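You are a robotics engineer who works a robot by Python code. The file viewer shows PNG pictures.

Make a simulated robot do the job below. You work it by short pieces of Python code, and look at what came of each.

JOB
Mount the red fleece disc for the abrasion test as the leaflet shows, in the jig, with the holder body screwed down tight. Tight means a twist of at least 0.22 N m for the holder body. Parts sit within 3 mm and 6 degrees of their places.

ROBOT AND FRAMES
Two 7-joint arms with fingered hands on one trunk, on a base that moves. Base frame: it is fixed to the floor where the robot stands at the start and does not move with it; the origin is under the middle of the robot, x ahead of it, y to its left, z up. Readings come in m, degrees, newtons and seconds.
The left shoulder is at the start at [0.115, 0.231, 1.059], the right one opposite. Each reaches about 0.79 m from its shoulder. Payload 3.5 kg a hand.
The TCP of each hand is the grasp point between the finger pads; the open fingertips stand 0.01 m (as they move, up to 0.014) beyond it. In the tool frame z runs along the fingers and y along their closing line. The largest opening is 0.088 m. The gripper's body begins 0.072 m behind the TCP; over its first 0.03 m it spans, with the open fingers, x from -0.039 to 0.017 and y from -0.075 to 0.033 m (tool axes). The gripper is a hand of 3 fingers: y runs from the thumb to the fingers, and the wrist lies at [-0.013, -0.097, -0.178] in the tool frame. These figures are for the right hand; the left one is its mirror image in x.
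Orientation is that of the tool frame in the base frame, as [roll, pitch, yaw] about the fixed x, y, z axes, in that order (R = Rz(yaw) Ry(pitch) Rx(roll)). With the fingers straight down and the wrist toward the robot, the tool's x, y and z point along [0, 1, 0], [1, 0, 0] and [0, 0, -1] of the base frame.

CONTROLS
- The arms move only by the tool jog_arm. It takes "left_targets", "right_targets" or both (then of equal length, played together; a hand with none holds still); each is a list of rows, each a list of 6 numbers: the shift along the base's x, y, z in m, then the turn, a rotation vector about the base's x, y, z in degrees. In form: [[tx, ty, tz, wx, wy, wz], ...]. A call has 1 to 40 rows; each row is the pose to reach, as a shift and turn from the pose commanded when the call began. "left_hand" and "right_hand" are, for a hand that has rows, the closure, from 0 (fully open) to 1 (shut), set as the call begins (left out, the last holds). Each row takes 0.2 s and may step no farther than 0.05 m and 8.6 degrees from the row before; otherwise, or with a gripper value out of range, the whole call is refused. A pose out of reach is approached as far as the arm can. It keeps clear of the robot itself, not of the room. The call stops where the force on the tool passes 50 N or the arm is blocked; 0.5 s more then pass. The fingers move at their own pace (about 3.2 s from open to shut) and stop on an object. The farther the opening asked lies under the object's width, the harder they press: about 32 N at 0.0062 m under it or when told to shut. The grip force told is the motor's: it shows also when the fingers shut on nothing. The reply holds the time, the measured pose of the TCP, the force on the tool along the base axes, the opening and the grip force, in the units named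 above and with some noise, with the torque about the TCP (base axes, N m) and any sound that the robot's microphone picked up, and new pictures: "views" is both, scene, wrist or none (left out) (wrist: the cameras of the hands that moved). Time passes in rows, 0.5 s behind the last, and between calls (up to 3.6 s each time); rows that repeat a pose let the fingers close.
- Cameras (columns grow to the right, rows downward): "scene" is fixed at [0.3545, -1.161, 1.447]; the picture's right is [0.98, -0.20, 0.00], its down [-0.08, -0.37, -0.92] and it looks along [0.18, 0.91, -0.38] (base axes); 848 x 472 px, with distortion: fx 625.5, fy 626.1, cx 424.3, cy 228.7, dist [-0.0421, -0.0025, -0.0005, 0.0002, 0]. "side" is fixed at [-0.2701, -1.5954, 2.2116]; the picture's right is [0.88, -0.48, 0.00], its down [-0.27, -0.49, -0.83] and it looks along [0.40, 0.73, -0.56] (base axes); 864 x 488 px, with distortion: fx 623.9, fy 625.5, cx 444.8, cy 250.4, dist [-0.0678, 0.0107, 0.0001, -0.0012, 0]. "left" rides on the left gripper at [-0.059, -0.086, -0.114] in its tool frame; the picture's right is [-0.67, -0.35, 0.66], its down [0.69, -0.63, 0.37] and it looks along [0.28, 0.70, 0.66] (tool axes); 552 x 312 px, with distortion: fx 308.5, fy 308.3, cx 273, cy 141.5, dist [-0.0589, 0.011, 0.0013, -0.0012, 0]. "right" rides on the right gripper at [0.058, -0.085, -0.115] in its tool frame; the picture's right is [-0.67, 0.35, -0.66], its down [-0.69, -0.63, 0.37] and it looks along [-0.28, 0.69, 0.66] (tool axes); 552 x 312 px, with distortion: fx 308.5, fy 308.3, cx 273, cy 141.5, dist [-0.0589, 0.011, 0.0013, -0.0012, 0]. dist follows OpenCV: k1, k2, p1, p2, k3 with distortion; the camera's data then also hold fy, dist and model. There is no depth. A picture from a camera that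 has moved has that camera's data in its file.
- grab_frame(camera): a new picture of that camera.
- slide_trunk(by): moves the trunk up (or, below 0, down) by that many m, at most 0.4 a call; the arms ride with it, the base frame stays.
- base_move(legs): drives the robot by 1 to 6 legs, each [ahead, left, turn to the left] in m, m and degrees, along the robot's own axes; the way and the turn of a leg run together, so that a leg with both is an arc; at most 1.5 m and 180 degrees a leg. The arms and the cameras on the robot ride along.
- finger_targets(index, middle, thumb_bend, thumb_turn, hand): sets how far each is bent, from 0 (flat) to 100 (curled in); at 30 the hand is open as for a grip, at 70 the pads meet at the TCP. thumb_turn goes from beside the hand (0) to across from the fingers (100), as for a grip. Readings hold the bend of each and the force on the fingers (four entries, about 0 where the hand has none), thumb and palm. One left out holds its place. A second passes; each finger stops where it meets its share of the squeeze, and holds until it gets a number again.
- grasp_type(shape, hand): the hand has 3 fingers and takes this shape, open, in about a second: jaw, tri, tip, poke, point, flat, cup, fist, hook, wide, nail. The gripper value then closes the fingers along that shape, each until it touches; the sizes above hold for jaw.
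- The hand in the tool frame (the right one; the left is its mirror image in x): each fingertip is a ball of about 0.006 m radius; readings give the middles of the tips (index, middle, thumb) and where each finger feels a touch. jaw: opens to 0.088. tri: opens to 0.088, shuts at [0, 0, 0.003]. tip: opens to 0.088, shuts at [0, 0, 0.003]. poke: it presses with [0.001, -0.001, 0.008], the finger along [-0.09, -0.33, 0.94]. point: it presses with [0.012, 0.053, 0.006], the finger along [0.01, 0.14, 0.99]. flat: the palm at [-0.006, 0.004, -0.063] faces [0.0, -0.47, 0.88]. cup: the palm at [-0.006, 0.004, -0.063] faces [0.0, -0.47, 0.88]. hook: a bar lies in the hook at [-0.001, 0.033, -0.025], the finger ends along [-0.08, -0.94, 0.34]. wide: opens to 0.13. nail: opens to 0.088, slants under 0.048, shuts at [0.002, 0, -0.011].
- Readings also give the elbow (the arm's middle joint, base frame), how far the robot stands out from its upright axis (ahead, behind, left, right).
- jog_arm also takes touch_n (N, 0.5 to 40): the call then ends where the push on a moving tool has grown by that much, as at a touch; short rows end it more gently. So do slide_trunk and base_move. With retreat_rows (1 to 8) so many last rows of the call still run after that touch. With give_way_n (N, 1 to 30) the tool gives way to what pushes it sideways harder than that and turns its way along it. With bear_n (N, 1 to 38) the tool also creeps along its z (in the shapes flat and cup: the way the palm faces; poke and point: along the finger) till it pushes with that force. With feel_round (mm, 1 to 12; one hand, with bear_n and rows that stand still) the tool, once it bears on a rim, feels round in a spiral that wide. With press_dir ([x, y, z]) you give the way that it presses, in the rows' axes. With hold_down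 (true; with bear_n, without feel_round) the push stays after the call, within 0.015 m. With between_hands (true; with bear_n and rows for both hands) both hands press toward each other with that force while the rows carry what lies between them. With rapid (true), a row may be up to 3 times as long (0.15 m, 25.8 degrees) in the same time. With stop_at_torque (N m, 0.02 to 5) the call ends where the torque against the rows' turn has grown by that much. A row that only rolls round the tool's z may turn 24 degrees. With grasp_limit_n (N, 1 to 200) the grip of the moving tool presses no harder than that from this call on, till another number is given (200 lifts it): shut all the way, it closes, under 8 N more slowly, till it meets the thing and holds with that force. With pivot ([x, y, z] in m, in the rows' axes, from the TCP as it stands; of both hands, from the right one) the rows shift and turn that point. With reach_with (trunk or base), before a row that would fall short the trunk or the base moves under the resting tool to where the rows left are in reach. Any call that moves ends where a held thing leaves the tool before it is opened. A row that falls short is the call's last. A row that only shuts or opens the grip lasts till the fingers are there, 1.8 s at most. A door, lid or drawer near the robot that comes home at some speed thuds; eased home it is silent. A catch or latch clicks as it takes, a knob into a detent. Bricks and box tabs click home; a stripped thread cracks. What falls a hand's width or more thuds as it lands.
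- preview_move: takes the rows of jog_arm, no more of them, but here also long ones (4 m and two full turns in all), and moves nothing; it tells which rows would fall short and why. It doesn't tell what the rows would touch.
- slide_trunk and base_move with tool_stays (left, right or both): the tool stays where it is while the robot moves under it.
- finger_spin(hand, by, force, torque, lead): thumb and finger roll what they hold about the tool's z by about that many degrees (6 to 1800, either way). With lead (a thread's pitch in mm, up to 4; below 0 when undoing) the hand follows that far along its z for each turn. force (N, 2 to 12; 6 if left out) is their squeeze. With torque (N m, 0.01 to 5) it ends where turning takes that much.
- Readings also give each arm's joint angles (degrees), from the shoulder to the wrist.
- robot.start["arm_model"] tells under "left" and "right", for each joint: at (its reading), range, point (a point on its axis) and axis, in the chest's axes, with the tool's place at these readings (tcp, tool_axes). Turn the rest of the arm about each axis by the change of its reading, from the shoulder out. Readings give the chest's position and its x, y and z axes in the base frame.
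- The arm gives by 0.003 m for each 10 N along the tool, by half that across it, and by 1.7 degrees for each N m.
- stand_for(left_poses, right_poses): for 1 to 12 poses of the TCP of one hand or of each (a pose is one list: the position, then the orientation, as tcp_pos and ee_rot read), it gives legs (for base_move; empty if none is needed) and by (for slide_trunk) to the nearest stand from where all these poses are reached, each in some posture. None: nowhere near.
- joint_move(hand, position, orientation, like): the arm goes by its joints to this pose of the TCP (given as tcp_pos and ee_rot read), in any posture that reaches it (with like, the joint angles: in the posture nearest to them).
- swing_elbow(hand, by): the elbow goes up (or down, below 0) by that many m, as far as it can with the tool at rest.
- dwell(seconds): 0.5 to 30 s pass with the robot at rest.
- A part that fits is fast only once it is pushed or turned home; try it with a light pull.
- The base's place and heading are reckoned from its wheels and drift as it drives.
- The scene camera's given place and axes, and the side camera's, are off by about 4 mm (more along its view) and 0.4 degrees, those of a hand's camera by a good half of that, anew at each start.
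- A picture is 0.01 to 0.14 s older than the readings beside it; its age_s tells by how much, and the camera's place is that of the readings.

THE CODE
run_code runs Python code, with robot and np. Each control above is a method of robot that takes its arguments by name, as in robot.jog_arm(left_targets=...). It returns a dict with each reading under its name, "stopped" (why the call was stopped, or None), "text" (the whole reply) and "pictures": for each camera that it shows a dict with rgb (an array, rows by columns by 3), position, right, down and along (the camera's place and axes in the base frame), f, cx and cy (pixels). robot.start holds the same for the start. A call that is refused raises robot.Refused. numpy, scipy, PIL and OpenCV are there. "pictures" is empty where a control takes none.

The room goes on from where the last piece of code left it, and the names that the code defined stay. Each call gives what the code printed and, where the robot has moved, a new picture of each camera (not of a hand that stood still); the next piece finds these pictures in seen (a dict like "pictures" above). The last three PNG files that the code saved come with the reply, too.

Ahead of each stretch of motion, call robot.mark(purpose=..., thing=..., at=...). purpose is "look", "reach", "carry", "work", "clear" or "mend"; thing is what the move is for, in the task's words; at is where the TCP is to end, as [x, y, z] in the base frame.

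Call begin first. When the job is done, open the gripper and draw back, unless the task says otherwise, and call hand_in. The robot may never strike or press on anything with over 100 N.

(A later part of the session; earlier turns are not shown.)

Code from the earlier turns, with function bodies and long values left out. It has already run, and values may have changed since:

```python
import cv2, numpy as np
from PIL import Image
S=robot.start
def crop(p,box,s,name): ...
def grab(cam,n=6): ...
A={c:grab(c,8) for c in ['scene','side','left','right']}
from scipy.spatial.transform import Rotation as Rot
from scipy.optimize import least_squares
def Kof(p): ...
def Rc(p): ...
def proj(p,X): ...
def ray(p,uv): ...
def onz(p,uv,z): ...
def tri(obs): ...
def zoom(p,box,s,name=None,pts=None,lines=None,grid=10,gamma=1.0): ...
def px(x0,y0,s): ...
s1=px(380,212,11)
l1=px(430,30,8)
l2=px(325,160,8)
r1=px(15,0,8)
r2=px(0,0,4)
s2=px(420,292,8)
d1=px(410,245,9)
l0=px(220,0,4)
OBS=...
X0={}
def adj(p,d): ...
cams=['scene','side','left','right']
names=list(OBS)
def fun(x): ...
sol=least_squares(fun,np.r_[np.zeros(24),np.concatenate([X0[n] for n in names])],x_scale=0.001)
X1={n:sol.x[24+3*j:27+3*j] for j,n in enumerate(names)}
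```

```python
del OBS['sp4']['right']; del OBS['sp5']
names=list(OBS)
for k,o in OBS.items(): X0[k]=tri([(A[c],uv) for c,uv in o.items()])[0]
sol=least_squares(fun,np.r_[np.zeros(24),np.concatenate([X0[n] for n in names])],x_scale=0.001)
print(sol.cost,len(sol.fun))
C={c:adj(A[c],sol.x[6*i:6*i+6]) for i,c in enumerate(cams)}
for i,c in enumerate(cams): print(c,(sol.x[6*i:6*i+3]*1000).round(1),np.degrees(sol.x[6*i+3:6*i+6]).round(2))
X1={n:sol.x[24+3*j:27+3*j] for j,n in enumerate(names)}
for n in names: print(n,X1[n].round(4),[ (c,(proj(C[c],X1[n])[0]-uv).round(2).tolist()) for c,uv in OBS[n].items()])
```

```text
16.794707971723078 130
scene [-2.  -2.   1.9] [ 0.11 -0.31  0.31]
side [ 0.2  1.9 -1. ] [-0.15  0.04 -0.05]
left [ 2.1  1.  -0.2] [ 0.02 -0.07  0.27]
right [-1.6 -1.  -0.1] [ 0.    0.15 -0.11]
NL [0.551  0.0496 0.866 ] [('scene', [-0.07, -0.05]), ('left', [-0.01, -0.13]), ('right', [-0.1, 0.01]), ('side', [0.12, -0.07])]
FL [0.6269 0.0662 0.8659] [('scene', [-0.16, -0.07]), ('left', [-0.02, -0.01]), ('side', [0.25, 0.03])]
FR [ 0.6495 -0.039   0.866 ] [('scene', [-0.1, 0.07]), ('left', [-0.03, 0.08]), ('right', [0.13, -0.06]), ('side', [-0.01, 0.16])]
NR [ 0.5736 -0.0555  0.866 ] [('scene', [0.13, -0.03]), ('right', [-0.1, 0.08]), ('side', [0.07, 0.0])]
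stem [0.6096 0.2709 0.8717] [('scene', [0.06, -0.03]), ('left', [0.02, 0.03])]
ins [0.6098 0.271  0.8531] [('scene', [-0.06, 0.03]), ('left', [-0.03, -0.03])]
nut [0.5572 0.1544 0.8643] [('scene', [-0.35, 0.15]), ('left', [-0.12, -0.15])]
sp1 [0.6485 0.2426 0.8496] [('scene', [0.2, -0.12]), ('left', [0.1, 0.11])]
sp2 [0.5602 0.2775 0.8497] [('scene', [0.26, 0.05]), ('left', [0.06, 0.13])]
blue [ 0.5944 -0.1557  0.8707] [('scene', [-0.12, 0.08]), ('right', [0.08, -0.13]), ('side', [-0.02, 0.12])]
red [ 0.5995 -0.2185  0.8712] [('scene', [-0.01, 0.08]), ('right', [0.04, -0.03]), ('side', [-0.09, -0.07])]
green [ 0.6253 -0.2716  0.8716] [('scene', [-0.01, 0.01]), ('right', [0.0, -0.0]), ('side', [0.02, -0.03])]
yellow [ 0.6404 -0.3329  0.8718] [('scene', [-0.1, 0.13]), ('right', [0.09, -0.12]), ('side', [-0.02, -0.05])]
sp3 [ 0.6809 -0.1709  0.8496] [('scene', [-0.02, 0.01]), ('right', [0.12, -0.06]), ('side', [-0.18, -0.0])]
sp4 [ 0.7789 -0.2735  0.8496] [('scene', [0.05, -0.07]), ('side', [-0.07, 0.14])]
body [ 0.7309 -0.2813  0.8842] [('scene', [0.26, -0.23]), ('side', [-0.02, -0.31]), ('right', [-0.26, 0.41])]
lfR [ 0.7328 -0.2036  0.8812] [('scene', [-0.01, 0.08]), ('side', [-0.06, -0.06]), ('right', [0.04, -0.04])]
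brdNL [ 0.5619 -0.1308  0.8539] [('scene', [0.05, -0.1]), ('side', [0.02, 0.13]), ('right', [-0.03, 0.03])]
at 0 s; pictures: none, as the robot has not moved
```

```python
def ortho(p,c,z,half=0.05,res=0.0002,gamma=1.,grid=0.01):
    n=int(round(2*half/res))
    jj,ii=np.meshgrid(np.arange(n),np.arange(n))
    X=np.stack([c[0]+half-(ii+.5)*res,c[1]+half-(jj+.5)*res,np.full((n,n),z)],-1).reshape(-1,3)
    Xc=(X-p['position'])@Rc(p).T; x=Xc[:,0]/Xc[:,2];y=Xc[:,1]/Xc[:,2]
    k1,k2,p1,p2,k3=p['dist'];r2=x*x+y*y;g=1+k1*r2+k2*r2*r2
    u=p['f']*(x*g+2*p1*x*y+p2*(r2+2*x*x))+p['cx'];v=p['fy']*(y*g+p1*(r2+2*y*y)+2*p2*x*y)+p['cy']
    im=cv2.remap(p['rgb'],u.reshape(n,n).astype(np.float32),v.reshape(n,n).astype(np.float32),cv2.INTER_CUBIC)
    if gamma!=1: im=(255*(im/255.)**gamma).astype(np.uint8)
    if grid:
        m=int(half/grid)
        for k in range(-m,m+1):
            a=int(round((half-k*grid)/res))
            cv2.line(im,(0,a),(8,a),(255,255,0),1);cv2.putText(im,'%.3f'%(c[0]+k*grid),(9,a+4),0,.33,(255,255,0),1)
            cv2.line(im,(a,0),(a,8),(255,255,0),1);cv2.putText(im,'%.3f'%(c[1]+k*grid),(a-16,19),0,.33,(255,255,0),1)
        cv2.drawMarker(im,(n//2,n//2),(255,0,255),0,10,1)
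    return im
def save(ims,name,cols=None):
    if not isinstance(ims,list): ims=[ims]
    cols=cols or len(ims)
    h=max(i.shape[0] for i in ims);w=max(i.shape[1] for i in ims)
    rows=(len(ims)+cols-1)//cols
    o=np.zeros((h*rows,w*cols,3),np.uint8)
    for k,i in enumerate(ims): o[(k//cols)*h:(k//cols)*h+i.shape[0],(k%cols)*w:(k%cols)*w+i.shape[1]]=i
    Image.fromarray(o).save(name)
J=np.mean([X1[n] for n in('NL','FL','FR','NR')],0);print(J, np.degrees(np.arctan2(*(X1['FL']+X1['FR']-X1['NL']-X1['NR'])[1::-1])),np.degrees(np.arctan2(*(X1['FL']-X1['FR']+X1['NL']-X1['NR'])[1::-1])))
save([ortho(C['left'],J,0.869,gamma=.7),ortho(C['right'],J,0.869,gamma=.7),ortho(C['left'],X1['nut'],0.8655),ortho(C['left'],X1['ins'],0.853)],'a.png',2)
save([ortho(C['right'],X1['red'],0.871),ortho(C['right'],X1['yellow'],0.872),ortho(C['scene'],X1['body'],0.876),ortho(C['scene'],J,0.869)],'b.png',2)
```

```text
[0.60025141 0.00531705 0.86598139] 12.2720924798657 102.11067118097124
at 0 s; pictures: a.png, b.png
```

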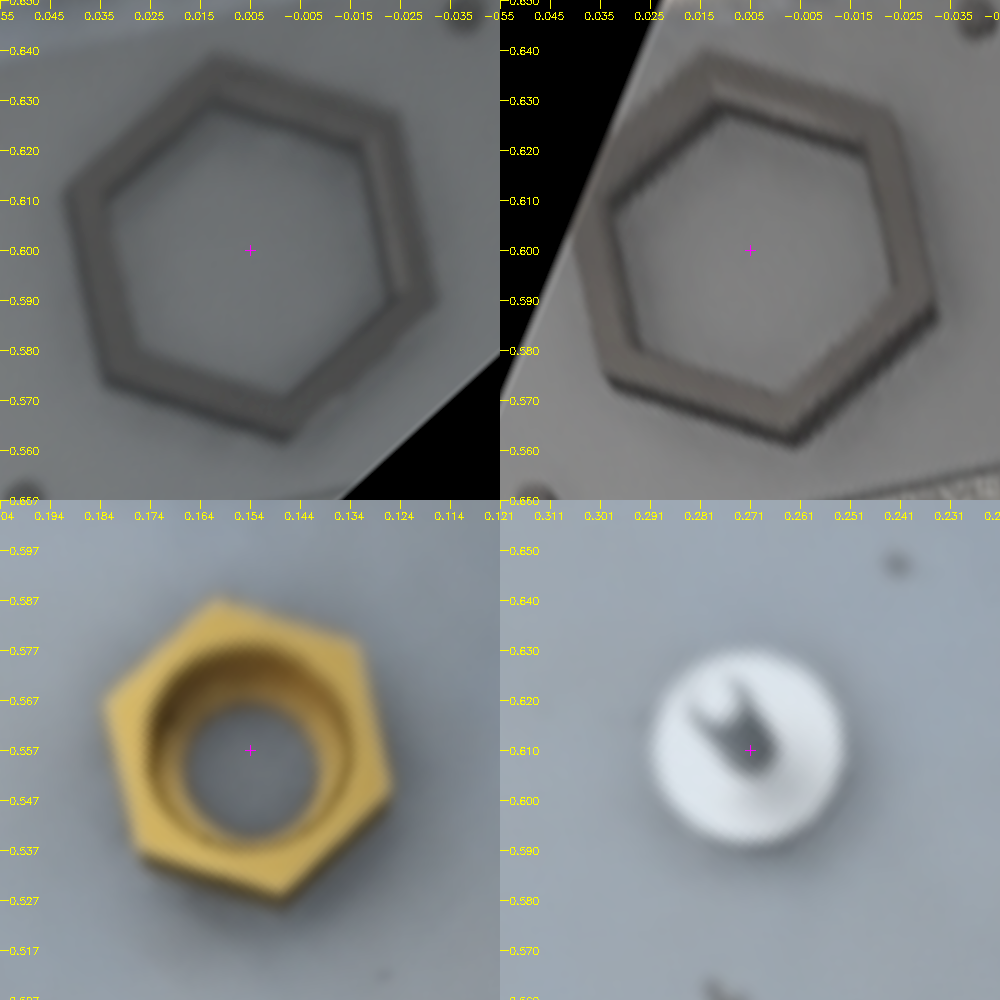

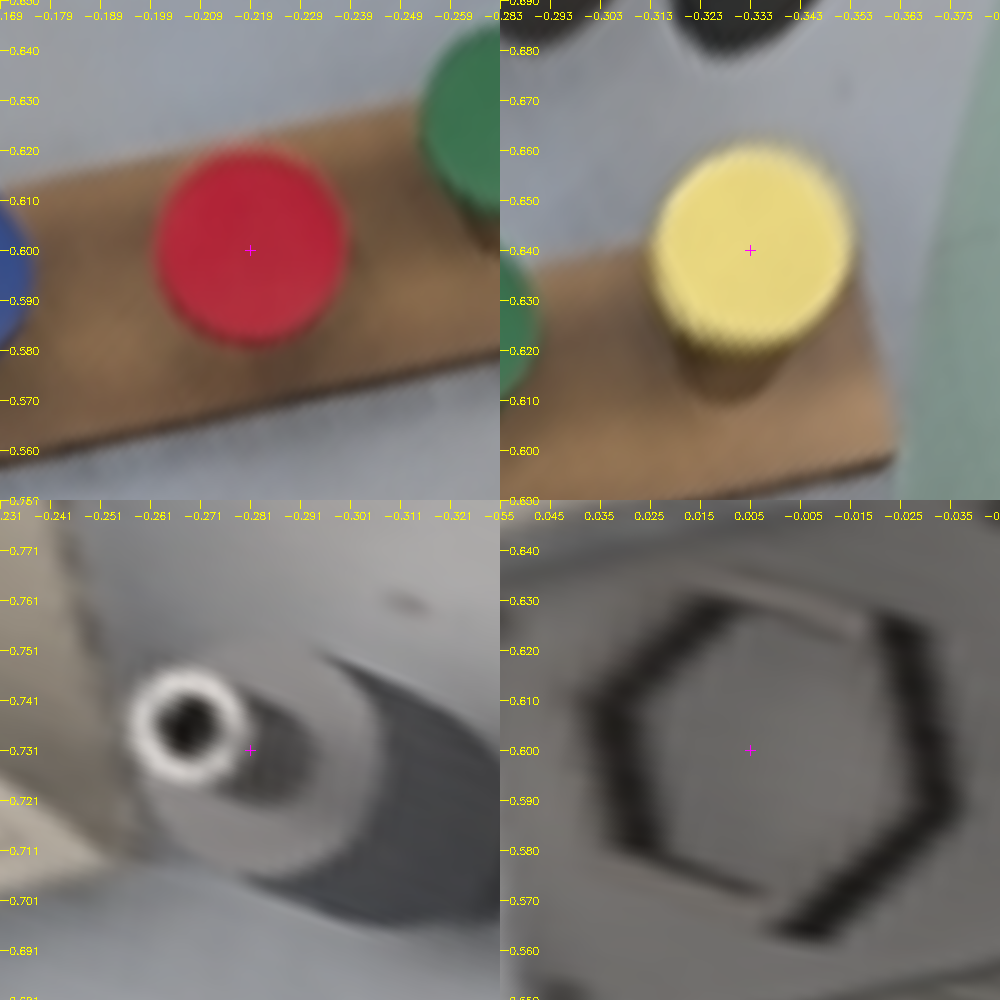

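```python
def Rdown(yaw): return Rot.from_euler('xyz',[180,0,90+yaw],degrees=True)
LAST=dict(S)
CMD={h:[np.array(S[h+'_tcp_pos'],float),Rdown(0)] for h in('left','right')}
def row(h,p,R):
    return list(np.array(p)-CMD[h][0])+list((R*CMD[h][1].inv()).as_rotvec(degrees=True))
def prev(h,poses):
    r=robot.preview_move(**{h+'_targets':[[float(v) for v in row(h,p,Rdown(y))] for p,y in poses]})
    print(r['text']);return r
r=prev('left',[([.557,.154,.93],-17),([.557,.154,.865],-17),([.557,.154,.91],-17),([.6,.005,.91],-18),([.6,.005,.88],-18),([.61,.271,.92],0),([.61,.271,.868],0)])
print(r.keys())
r=prev('right',[([.6,-.2185,.93],12),([.6,-.2185,.873],12),([.6,.005,.92],12),([.6,.005,.89],12),([.64,-.333,.92],12),([.64,-.333,.873],12),([.731,-.281,.92],0),([.731,-.281,.87],0)])
r=prev('right',[([.6,.005,.89],y) for y in (0,15,30,45,60,75,90,105,120)])
r=prev('right',[([.6,.005,.89],y) for y in (0,-15,-30,-45,-60,-75,-90)])
```

```text
every row is in reach
left fingertips at the last pose, as now bent (base frame): [[0.658, 0.265, 0.867], [0.659, 0.279, 0.866], [0.559, 0.27, 0.868]]
dict_keys(['stopped', 'text', 'every row is in reach', 'left fingertips at the last pose, as now bent (base frame)', 'pictures'])
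every row is in reach
right fingertips at the last pose, as now bent (base frame): [[0.779, -0.277, 0.87], [0.78, -0.291, 0.869], [0.68, -0.282, 0.871]]
every row is in reach
right fingertips at the last pose, as now bent (base frame): [[0.57, 0.044, 0.89], [0.582, 0.052, 0.889], [0.624, -0.039, 0.891]]
right hand would fall short: row 7 (row 7: the arm would meet the robot's body; short by 0.0 m and 14.0 degrees; another posture of the arm reaches the last pose; with reach_with the robot looks for a place from which the rows are in reach)
right fingertips at the last pose, as now bent (base frame): [[0.604, -0.045, 0.89], [0.59, -0.046, 0.889], [0.599, 0.054, 0.891]]
at 0 s; pictures: scene, side
```

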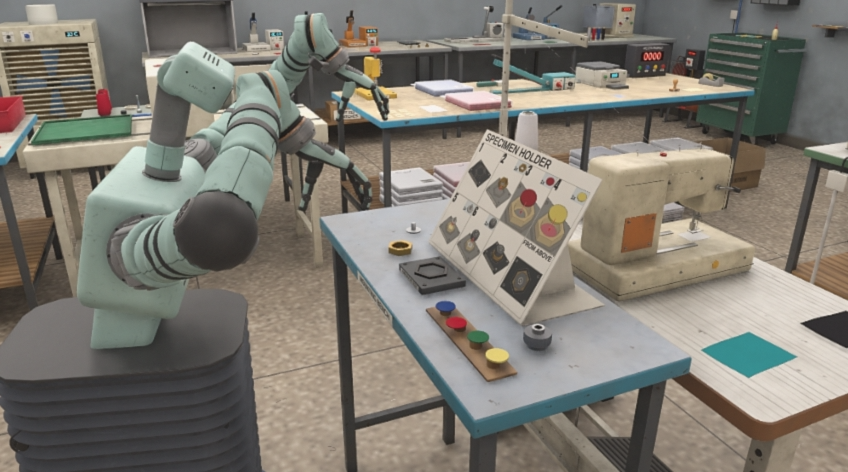

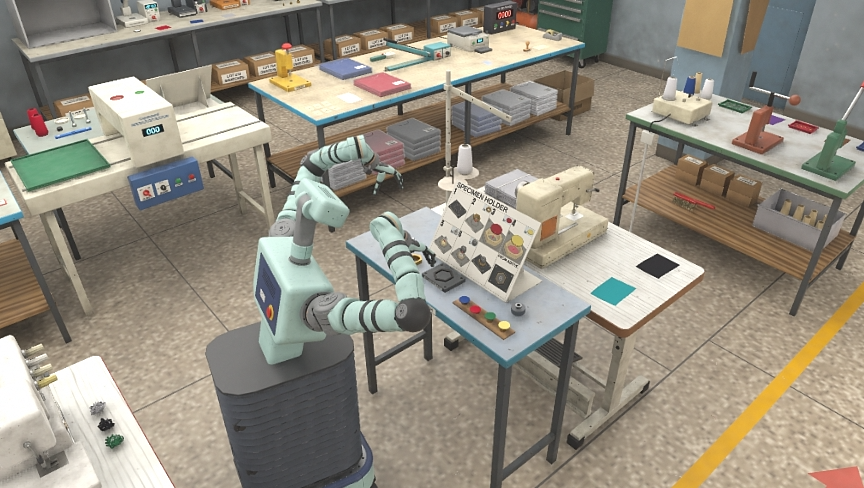

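```python
sa=px(420,120,5);sd=px(400,170,6)
LF={'TL':tri([(C['scene'],sa(335,45)),(C['side'],sd(345,58))]),
'TR':tri([(C['scene'],sa(908,297)),(C['side'],sd(846,322))]),
'BR':tri([(C['scene'],s2(808,256)),(C['side'],d1(872,515)),(C['right'],r2(1000,405))]),
'BL':tri([(C['scene'],s1(533,333)),(C['left'],l2(450,100))])}
for k,v in LF.items(): print(k,v)
LF={k:v[0] for k,v in LF.items()}
def rect(p,W=1300,H=800):
    a,b=np.meshgrid(np.linspace(0,1,W),np.linspace(0,1,H));a=a.reshape(-1,1);b=b.reshape(-1,1)
    X=(LF['TL']*(1-a)+LF['TR']*a)*(1-b)+(LF['BL']*(1-a)+LF['BR']*a)*b
    uv=proj(p,X).astype(np.float32).reshape(H,W,2)
    return cv2.remap(p['rgb'],uv[...,0],uv[...,1],cv2.INTER_LANCZOS4)
save(rect(C['scene']),'a.png');save(np.maximum(rect(C['left']),rect(C['right'])),'b.png')
```

```text
TL (array([0.773052  , 0.21217825, 1.11684937]), [array([-0.04,  0.03]), array([ 0.02, -0.02])])
TR (array([ 0.86330371, -0.19343149,  1.11659197]), [array([-0.05,  0.02]), array([ 0.02, -0.01])])
BR (array([ 0.72407256, -0.21969759,  0.85380473]), [array([0.93, 0.44]), array([-0.73,  0.04]), array([ 0.56, -0.25])])
BL (array([0.63119646, 0.18712079, 0.85281138]), [array([ 0.01, -0.01]), array([0.01, 0.01])])
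at 0 s; pictures: a.png, b.png
```

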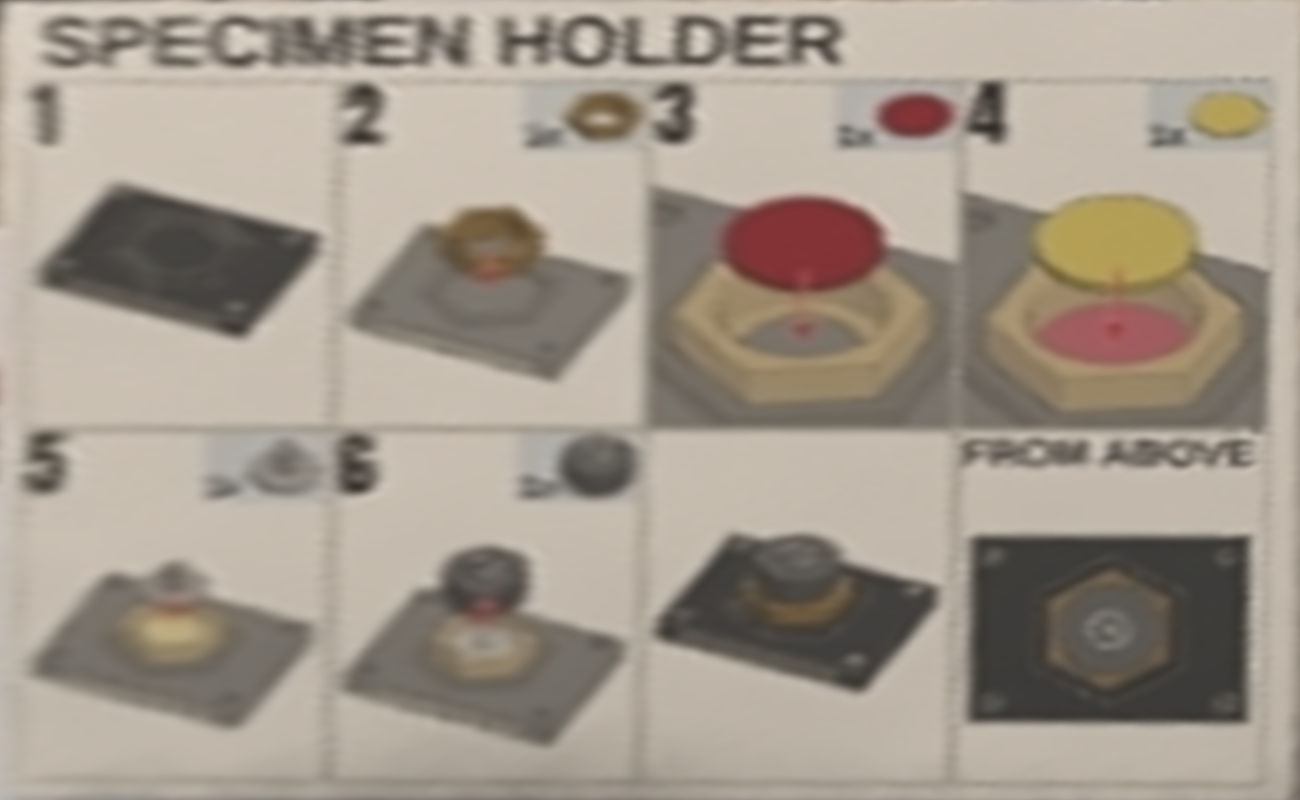

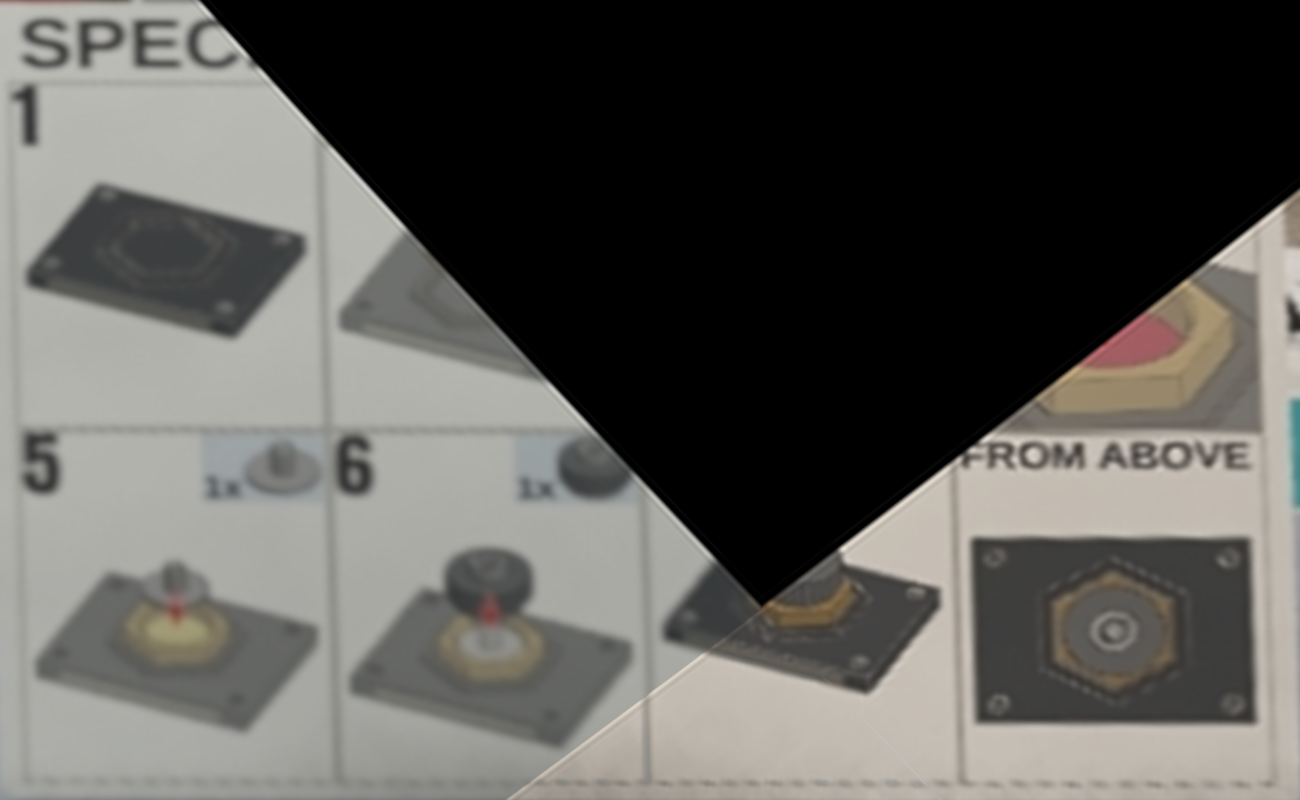

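```python
from scipy.spatial.transform import Slerp
def curve(p0,vias,p1,r=0.03):
    pts=[np.array(p0,float)]+[np.array(v,float) for v in vias]+[np.array(p1,float)]
    out=[pts[0]]
    for i in range(1,len(pts)-1):
        a,b,c=pts[i-1:i+2];la=np.linalg.norm(b-a);lc=np.linalg.norm(c-b)
        s=b+(a-b)*min(r/la,.5);e=b+(c-b)*min(r/lc,.5)
        out+=[(1-t)**2*s+2*t*(1-t)*b+t*t*e for t in np.linspace(0,1,12)]
    out.append(pts[-1]);out=np.array(out)
    L=np.r_[0,np.cumsum(np.linalg.norm(np.diff(out,axis=0),axis=1)+1e-12)]
    return (lambda u:np.array([np.interp(u*L[-1],L,out[:,k]) for k in range(3)])),L[-1]
def brief(r,hands=('left','right')):
    print('t',r['time'],'stopped:',r['stopped'])
    for h in hands:
        print(h,{k[len(h)+1:]:r[k] for k in r if k.startswith(h+'_') })
    for k in r:
        if k not in S and not k.startswith(('left_','right_')): print('  >>',k,r[k])
def go(tg,n=None,speed=0.16,hold=0,show=True,**kw):
    # tg: {hand:dict(p=,yaw= or R=,via=[],grip=)}
    global LAST
    pl={};need=2
    for h,t in tg.items():
        R1=t['R'] if 'R' in t else (Rdown(t['yaw']) if 'yaw' in t else CMD[h][1])
        f,L=curve(CMD[h][0],t.get('via',[]),t.get('p',CMD[h][0]))
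        rv=(R1*CMD[h][1].inv()).as_rotvec(degrees=True)
        pl[h]=(f,rv,R1);need=max(need,int(np.ceil(L/speed/.2)),int(np.ceil(L*1.6/.05)),int(np.ceil(np.linalg.norm(rv)*1.6/8.4)))
    n=n or need
    us=[.5-.5*np.cos(np.pi*(i+1)/n) for i in range(n)]+[1.]*hold
    for h,(f,rv,R1) in pl.items():
        kw[h+'_targets']=[[float(v) for v in np.r_[f(u)-CMD[h][0],rv*u]] for u in us]
        if 'grip' in tg[h]: kw[h+'_hand']=float(tg[h]['grip'])
    r=robot.jog_arm(**kw);LAST=r
    for h,(f,rv,R1) in pl.items():
        if r['stopped'] or 'bear_n' in kw or 'give_way_n' in kw:
            CMD[h]=[np.array(r[h+'_tcp_pos'],float),R1 if (not r['stopped'] or np.linalg.norm(rv)<1) else Rot.from_euler('xyz',r[h+'_ee_rot'],degrees=True)]
        else: CMD[h]=[f(1.),R1]
    if show: brief(r,list(tg))
    return r
clo=lambda w:1-w/0.088
NUT=np.array([0.5578,0.1546])
robot.mark(purpose='reach',thing='holder nut',at=[0.558,0.155,0.865])
r=go({'left':dict(p=[*NUT,0.905],yaw=-17,via=[[*NUT,0.96]],grip=clo(0.072))})
L1=grab('left',6)
zoom(L1,(0,0,552,312),2,'a.png',grid=50)
```

```text
t 2.8 stopped: None
left {'tcp_pos': [0.5558, 0.1539, 0.9061], 'ee_rot': [-179.9, 0.0, 73.1], 'wrist_force': [-0.4, -0.2, -0.6], 'wrist_torque': [-0.01, 0.0, 0.0], 'width': 0.0708, 'finger_force': 0.0, 'shape': 'jaw', 'bend': [37.0, 38.0, 39.0, 98.0], 'finger forces': [0.1, 0.0, 0.0, 0.0, 0.1, 0.0], 'fingertips': [[-0.0056, 0.0422, 0.0035], [0.0087, 0.0417, 0.0029], [-0.001, -0.0426, 0.0019]], 'joint angles': [79.7, 65.8, -48.1, 117.4, 90.4, -93.3, 79.4], 'elbow': [0.3329, 0.4432, 1.0285]}
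  >> left joints allow a turn about the tool's z of [110.0, -110.0]
at 3 s; pictures: scene, left, side, a.png
```

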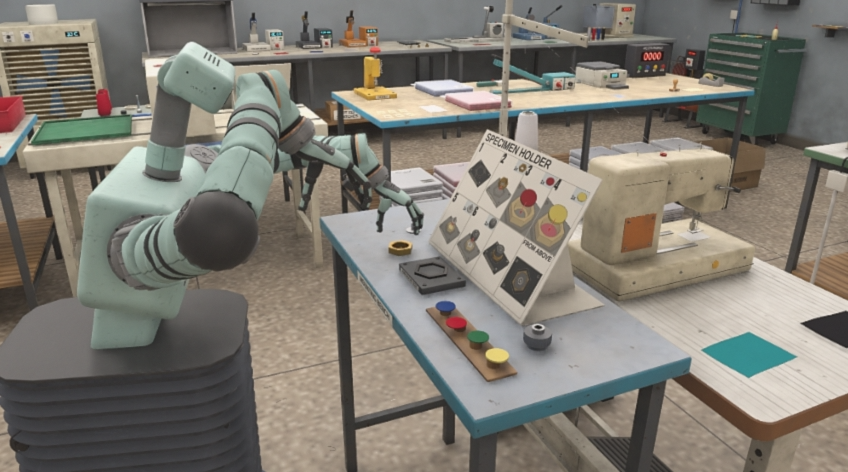

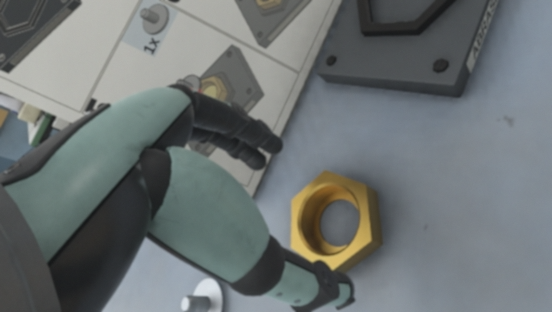

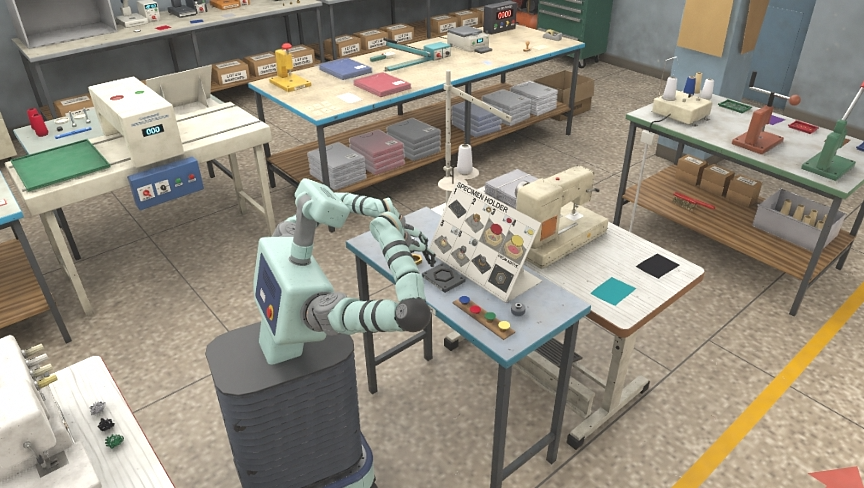

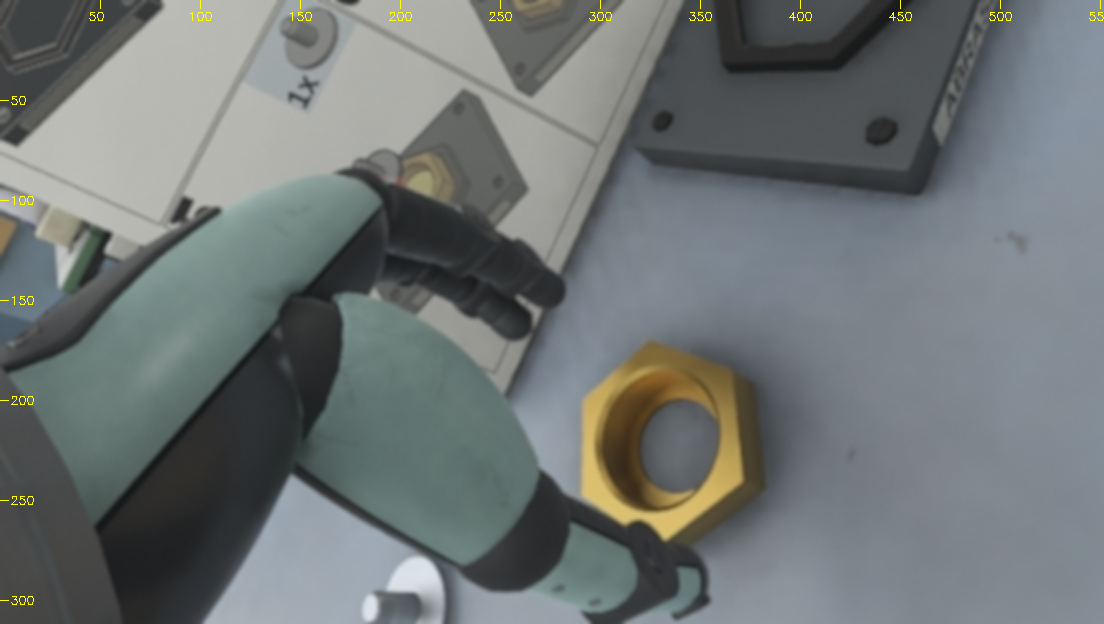

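```python
g=robot.grab_frame(camera='left');print(g['text']); print({k:v for k,v in L1.items() if k!='rgb'}); print(g['pictures']['left']['position'],seen['left']['position'])
zoom(L1,(275,160,395,280),8,'a.png')
zoom(L1,(305,0,505,105),6,'b.png',gamma=.6)
zoom(L1,(170,265,240,312),10,'c.png')
```

```text
taken
{'position': array([0.4577, 0.1213, 1.0198]), 'right': array([-0.5313, -0.5381, -0.6543]), 'down': array([-0.4022,  0.84  , -0.3642]), 'along': array([ 0.7456,  0.0697, -0.6628]), 'f': 308.5, 'cx': 273.0, 'cy': 141.5, 'fy': 308.3, 'dist': array([-0.0589,  0.011 ,  0.0013, -0.0012,  0.    ]), 'model': 'radial', 'age_s': 0.046}
[0.4577 0.1213 1.0198] [0.4577 0.1213 1.0198]
at 3 s; pictures: a.png, b.png, c.png
```

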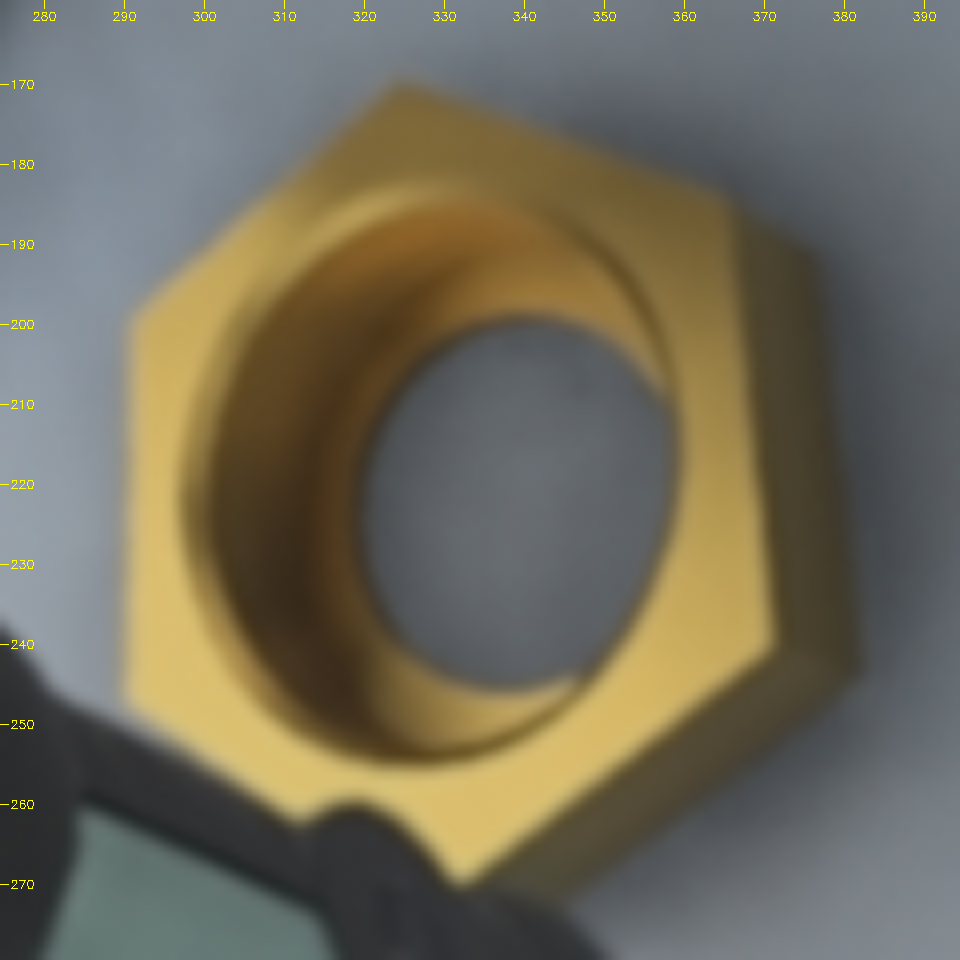

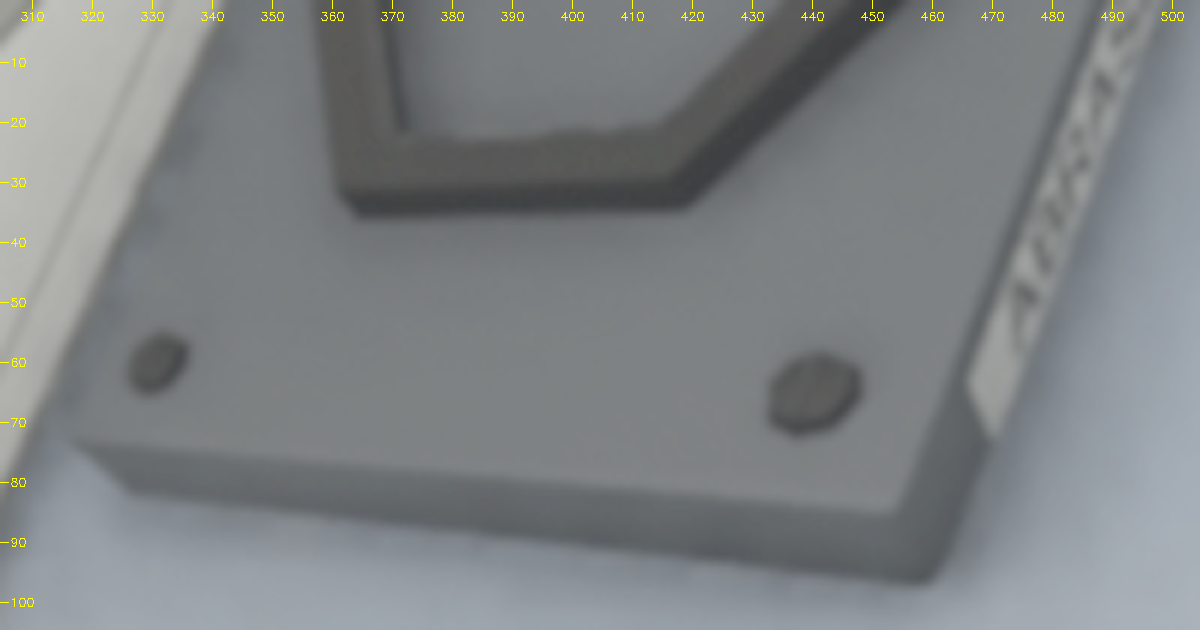

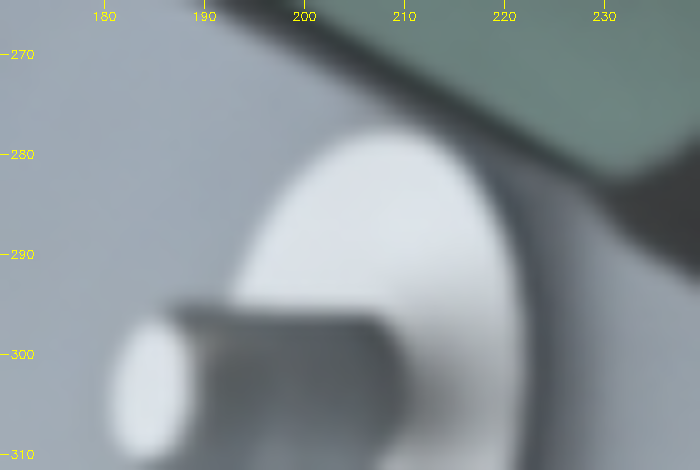

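```python
VIEWS={'scene':(A['scene'],'scene'),'side':(A['side'],'side'),'left':(A['left'],'left'),'right':(A['right'],'right'),'L1':(L1,'left')}
PAR={};PRI={}
def par(n,v,s=None):
    PAR[n]=np.atleast_1d(np.array(v,float)).copy()
    if s is not None: PRI[n]=(PAR[n].copy(),np.array(s,float))
for c in cams:
    k=1 if c in('scene','side') else .55
    par('m_'+c,np.zeros(6),[.003*k]*3+[np.radians(.3*k)]*3)
def addview(n,p,c):
    VIEWS[n]=(p,c)
    if c in('left','right'): par('v_'+n,np.zeros(6),[.0005]*3+[np.radians(.08)]*3)
for n,(p,c) in list(VIEWS.items()): addview(n,p,c)
def cal(p,c,P=None,extra=None):
    P=P or PAR;m=P['m_'+c];R=Rc(p).T
    d=np.r_[R@m[:3],R@m[3:]]
    if extra is not None: d=d+extra
    return adj(p,d)
def view(n,P=None):
    P=P or PAR;p,c=VIEWS[n];return cal(p,c,P,P.get('v_'+n))
O=[]
def ob(v,f,uv,s=.3): O.append((v,f,np.array(uv,float),s))
par('zt',.85)
par('jig',[.6002,.0053,np.radians(12.2)]);par('jh',.014);par('bh',.0155);par('bolt',[.039,.054]);par('rimh',.004);par('rimR',.038);par('rimr',.031);par('plate',[.048,.063])
par('nutp',[.5578,.1546,np.radians(13)]);par('nutR',.03);par('nuth',.016)
def loc(q,x,y,z): c,s=np.cos(q[2]),np.sin(q[2]);return np.array([q[0]+c*x-s*y,q[1]+s*x+c*y,z])
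def pol(q,R,a,z): return loc(q,R*np.cos(np.radians(a)),R*np.sin(np.radians(a)),z)
F={}
for n,(a,b) in dict(NL=(-1,1),FL=(1,1),FR=(1,-1),NR=(-1,-1)).items():
    F[n]=lambda P,a=a,b=b:loc(P['jig'],a*P['bolt'][0],b*P['bolt'][1],P['zt'][0]+P['bh'][0])
    F['c'+n]=lambda P,a=a,b=b:loc(P['jig'],a*P['plate'][0],b*P['plate'][1],P['zt'][0]+P['jh'][0])
    F['b'+n]=lambda P,a=a,b=b:loc(P['jig'],a*P['plate'][0],b*P['plate'][1],P['zt'][0])
for k in range(6):
    F['nt%d'%k]=lambda P,k=k:pol(P['nutp'],P['nutR'][0],60*k,P['zt'][0]+P['nuth'][0])
    F['nb%d'%k]=lambda P,k=k:pol(P['nutp'],P['nutR'][0],60*k,P['zt'][0])
    F['ot%d'%k]=lambda P,k=k:pol(P['jig'],P['rimR'][0],60*k,P['zt'][0]+P['jh'][0]+P['rimh'][0])
    F['ob%d'%k]=lambda P,k=k:pol(P['jig'],P['rimR'][0],60*k,P['zt'][0]+P['jh'][0])
    F['ib%d'%k]=lambda P,k=k:pol(P['jig'],P['rimr'][0],60*k,P['zt'][0]+P['jh'][0])
def free(n,X,table=False):
    if table: par('p_'+n,X[:2]);F[n]=lambda P:np.r_[P['p_'+n],P['zt']]
    else: par('p_'+n,X);F[n]=lambda P:P['p_'+n]
for n,o in OBS.items():
    if n=='nut': continue
    if n not in F: free(n,X1[n],n.startswith('sp'))
    for c,uv in o.items(): ob(c,n,uv)
q=px(275,160,8)
for n,uv in dict(nt0=(130,318),nt1=(118,706),nt2=(461,888),nt3=(777,647),nt4=(727,199),nt5=(403,76),nb3=(866,675),nb4=(823,258)).items(): ob('L1',n,q(*uv),.5)
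for n,uv in dict(nt0=(688,160),nt1=(659,338),nt2=(822,458),nt3=(1012,382),nt4=(1032,189),nt5=(862,80)).items(): ob('left',n,l2(*uv),.5)
q=px(305,0,6)
for n,uv in dict(FL=(158,364),NL=(815,394),cFL=(66,436),bFL=(130,494),cNL=(897,513),bNL=(935,586),ob1=(358,219),ob2=(690,210),ot1=(337,195),ot2=(672,176)).items(): ob('L1',n,q(*uv),.5)
ob('L1','stem',px(170,265,10)(150,388),.5)
for n,uv in dict(ib0=(580,38),ib5=(765,103),ib4=(862,244),ob2=(535,327),ob3=(798,394),cNL=(60,83),bNL=(50,141),bNR=(848,669)).items(): ob('right',n,r1(*uv),.5)
for n,uv in dict(cNR=(455,838),bNR=(460,912),cFR=(945,752),bFR=(943,817),cNL=(208,570)).items(): ob('scene',n,s1(*uv),.4)
free('sp6',onz(L1,[(425.3,227.3)],.85)[0],True);ob('L1','sp6',(425.3,227.3),.6);ob('left','sp6',l0(1023,829),.4)
def solve(verbose=True):
    keys=list(PAR);ix=np.cumsum([0]+[len(PAR[k]) for k in keys])
    un=lambda x:{k:x[ix[i]:ix[i+1]] for i,k in enumerate(keys)}
    byv={}
    for o in O: byv.setdefault(o[0],[]).append(o)
    def f(x):
        P=un(x);r=[(P[k]-m)/s for k,(m,s) in PRI.items()]
        for v,os in byv.items():
            uv=proj(view(v,P),[F[o[1]](P) for o in os])
            r.append(((uv-np.array([o[2] for o in os]))/np.array([o[3] for o in os])[:,None]).ravel())
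        return np.concatenate(r)
    s=least_squares(f,np.concatenate([PAR[k] for k in keys]),x_scale=.001,loss='soft_l1',f_scale=2)
    PAR.update({k:v.copy() for k,v in un(s.x).items()})
    sd=un(np.sqrt(np.diag(np.linalg.pinv(s.jac.T@s.jac))))
    print('cost',s.cost,len(s.fun))
    for v,n,uv,sg in O:
        e=proj(view(v),F[n](PAR))[0]-uv
        if np.abs(e).max()>2.2*sg: print('  big',v,n,e.round(2))
    if verbose:
        for k in keys: print(k,(PAR[k]*1000).round(1),'+-',(sd[k]*1000).round(1))
solve()
print(np.degrees([PAR['jig'][2],PAR['nutp'][2]]))
```

```text
cost 627.2888271237023 218
  big L1 nt1 [ 1.32 -0.22]
  big L1 nt2 [-3.63  2.53]
  big right ib0 [17.   14.32]
  big right ib5 [-0.7  14.82]
  big right ib4 [-18.36   2.76]
  big right ob2 [-16.98 -26.31]
  big right ob3 [-33.23  -8.22]
m_scene [-1.   0.9 -1.6  4.3 -3.5 -6.8] +- [2.4 2.3 2.5 1.6 1.8 3. ]
m_side [-0.5 -0.   1.7 -2.5  1.1  0.3] +- [2.9 2.8 2.9 1.4 1.4 3. ]
m_left [-0.9 -0.9  2.5 -2.9 -1.1 -4.1] +- [1.4 1.4 1.6 2.4 2.2 2.2]
m_right [ 0.3  1.2 -1.7 -4.2 -0.  -0.3] +- [1.4 1.4 1.5 3.  2.3 2.1]
v_left [ 0.2  0.1  0.   0.3 -0.6  0.1] +- [0.5 0.5 0.5 1.2 1.3 1.2]
v_right [-0.2 -0.   0.1 -0.3  0.6 -0.5] +- [0.5 0.5 0.5 1.3 1.4 1.4]
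v_L1 [-0.  -0.1 -0.1 -0.3  0.7  1. ] +- [0.5 0.5 0.5 1.3 1.4 1.3]
zt [850.7] +- [1.7]
jig [600.4   4.8 213.3] +- [1.5 1.4 2.6]
jh [14.7] +- [0.4]
bh [15.4] +- [0.3]
bolt [38.8 53.7] +- [0.2 0.2]
rimh [5.3] +- [0.4]
rimR [38.5] +- [0.3]
rimr [13.6] +- [0.9]
plate [49.1 63.9] +- [0.2 0.3]
nutp [557.8 154.  226.9] +- [1.6 1.5 4.6]
nutR [29.9] +- [0.2]
nuth [14.8] +- [0.5]
p_stem [609.3 269.6 872.7] +- [1.8 1.8 1.8]
p_ins [609.4 269.8 853.9] +- [1.8 1.8 2. ]
p_sp1 [647.9 241.3] +- [1.8 1.7]
p_sp2 [559.9 276.1] +- [1.7 1.7]
p_blue [ 594.3 -156.3  870.9] +- [1.5 1.4 1.6]
p_red [ 599.4 -219.2  871.5] +- [1.5 1.5 1.6]
p_green [ 625.1 -272.4  872. ] +- [1.5 1.5 1.6]
p_yellow [ 640.1 -333.8  872.4] +- [1.6 1.6 1.6]
p_sp3 [ 680.3 -171.9] +- [1.6 1.5]
p_sp4 [ 777.9 -275.1] +- [1.9 1.8]
p_body [ 730.4 -282.2  884.8] +- [1.7 1.7 1.7]
p_lfR [ 732.5 -204.4  881.7] +- [1.7 1.6 1.7]
p_brdNL [ 561.8 -131.3  854.1] +- [1.5 1.4 1.7]
p_sp6 [516.2 126.8] +- [1.5 1.5]
[12.22181876 13.00290519]
at 3 s; pictures: none, as the robot has not moved
```

```python
mp=dict(ib0='ib1',ib5='ib0',ib4='ib5',ob2='ob3',ob3='ob4')
O[:]=[(v,mp.get(n,n) if v=='right' else n,uv,s) for v,n,uv,s in O if not(v=='L1' and n=='nt2')]
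solve();print(np.degrees([PAR['jig'][2],PAR['nutp'][2]]))
def circ(c,r,n=48): 
    a=np.linspace(0,2*np.pi,n+1);return np.c_[c[0]+r*np.cos(a),c[1]+r*np.sin(a),np.full(n+1,c[2])]
def toolR(r,h): return Rot.from_euler('xyz',r[h+'_ee_rot'],degrees=True)
def tips(r,h): return np.array(r[h+'_tcp_pos'])+toolR(r,h).apply(r[h+'_fingertips'])
def ball(p,X,rad=.006):
    d=X-p['position'];d/=np.linalg.norm(d);a=np.cross(d,[0,0,1]);a/=np.linalg.norm(a);b=np.cross(d,a)
    t=np.linspace(0,2*np.pi,33)[:,None];return proj(p,X+rad*(np.cos(t)*a+np.sin(t)*b))
v=view('L1');T=tips(LAST,'left');print(T)
zoom(v,(200,100,400,312),5,'a.png',lines=[ball(v,t) for t in T])
sc=cal(grab('scene',6),'scene')
zoom(sc,(365,190,435,262),12,'b.png',lines=[ball(sc,t) for t in T])
zn=PAR['zt'][0]+PAR['nuth'][0]
save([ortho(v,PAR['nutp'],zn,half=.035,res=.0001)],'c.png')
```

```text
cost 35.182431295767856 216
m_scene [-1.2  0.5 -1.3  4.3 -3.3 -6.7] +- [2.4 2.3 2.5 1.6 1.8 3. ]
m_side [-0.6 -0.1  1.8 -2.4  1.1  0.3] +- [2.9 2.8 2.9 1.4 1.4 3. ]
m_left [-1.  -0.7  2.6 -2.2 -1.9 -4. ] +- [1.4 1.4 1.6 2.3 2.3 2.2]
m_right [ 0.4  1.3 -1.6 -3.4 -0.3 -0.1] +- [1.4 1.4 1.5 2.8 2.3 2.1]
v_left [ 0.1  0.1  0.1  0.3 -0.4 -0.1] +- [0.5 0.5 0.5 1.2 1.3 1.2]
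v_right [-0.1 -0.1  0.1 -0.2  0.5 -0.4] +- [0.5 0.5 0.5 1.3 1.4 1.4]
v_L1 [ 0.1 -0.1 -0.1 -0.3  0.3  1.2] +- [0.5 0.5 0.5 1.3 1.3 1.3]
zt [851.] +- [1.6]
jig [600.5   5.1 212.4] +- [1.5 1.4 2.6]
jh [14.8] +- [0.4]
bh [15.3] +- [0.3]
bolt [38.8 53.7] +- [0.2 0.2]
rimh [5.4] +- [0.4]
rimR [38.8] +- [0.3]
rimr [29.8] +- [0.5]
plate [49.1 63.9] +- [0.2 0.3]
nutp [558.  154.3 224.2] +- [1.6 1.5 4.6]
nutR [30.1] +- [0.2]
nuth [14.9] +- [0.5]
p_stem [609.5 269.8 872.9] +- [1.8 1.8 1.8]
p_ins [609.6 270.  854.2] +- [1.8 1.8 2. ]
p_sp1 [648.1 241.5] +- [1.8 1.7]
p_sp2 [560.1 276.3] +- [1.7 1.7]
p_blue [ 594.4 -156.1  871.2] +- [1.5 1.4 1.6]
p_red [ 599.5 -219.   871.8] +- [1.5 1.4 1.6]
p_green [ 625.1 -272.1  872.3] +- [1.5 1.5 1.6]
p_yellow [ 640.2 -333.5  872.6] +- [1.6 1.6 1.6]
p_sp3 [ 680.4 -171.6] +- [1.6 1.5]
p_sp4 [ 778.  -274.9] +- [1.9 1.8]
p_body [ 730.5 -281.9  885. ] +- [1.7 1.7 1.7]
p_lfR [ 732.5 -204.1  881.9] +- [1.7 1.6 1.7]
p_brdNL [ 561.9 -131.1  854.5] +- [1.5 1.4 1.7]
p_sp6 [516.4 127. ] +- [1.5 1.5]
[12.1676988  12.84330994]
[[0.59454369 0.13627601 0.90252635]
 [0.59822333 0.15010349 0.90312722]
 [0.51474593 0.16532805 0.90427435]]
at 3 s; pictures: a.png, b.png, c.png
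```

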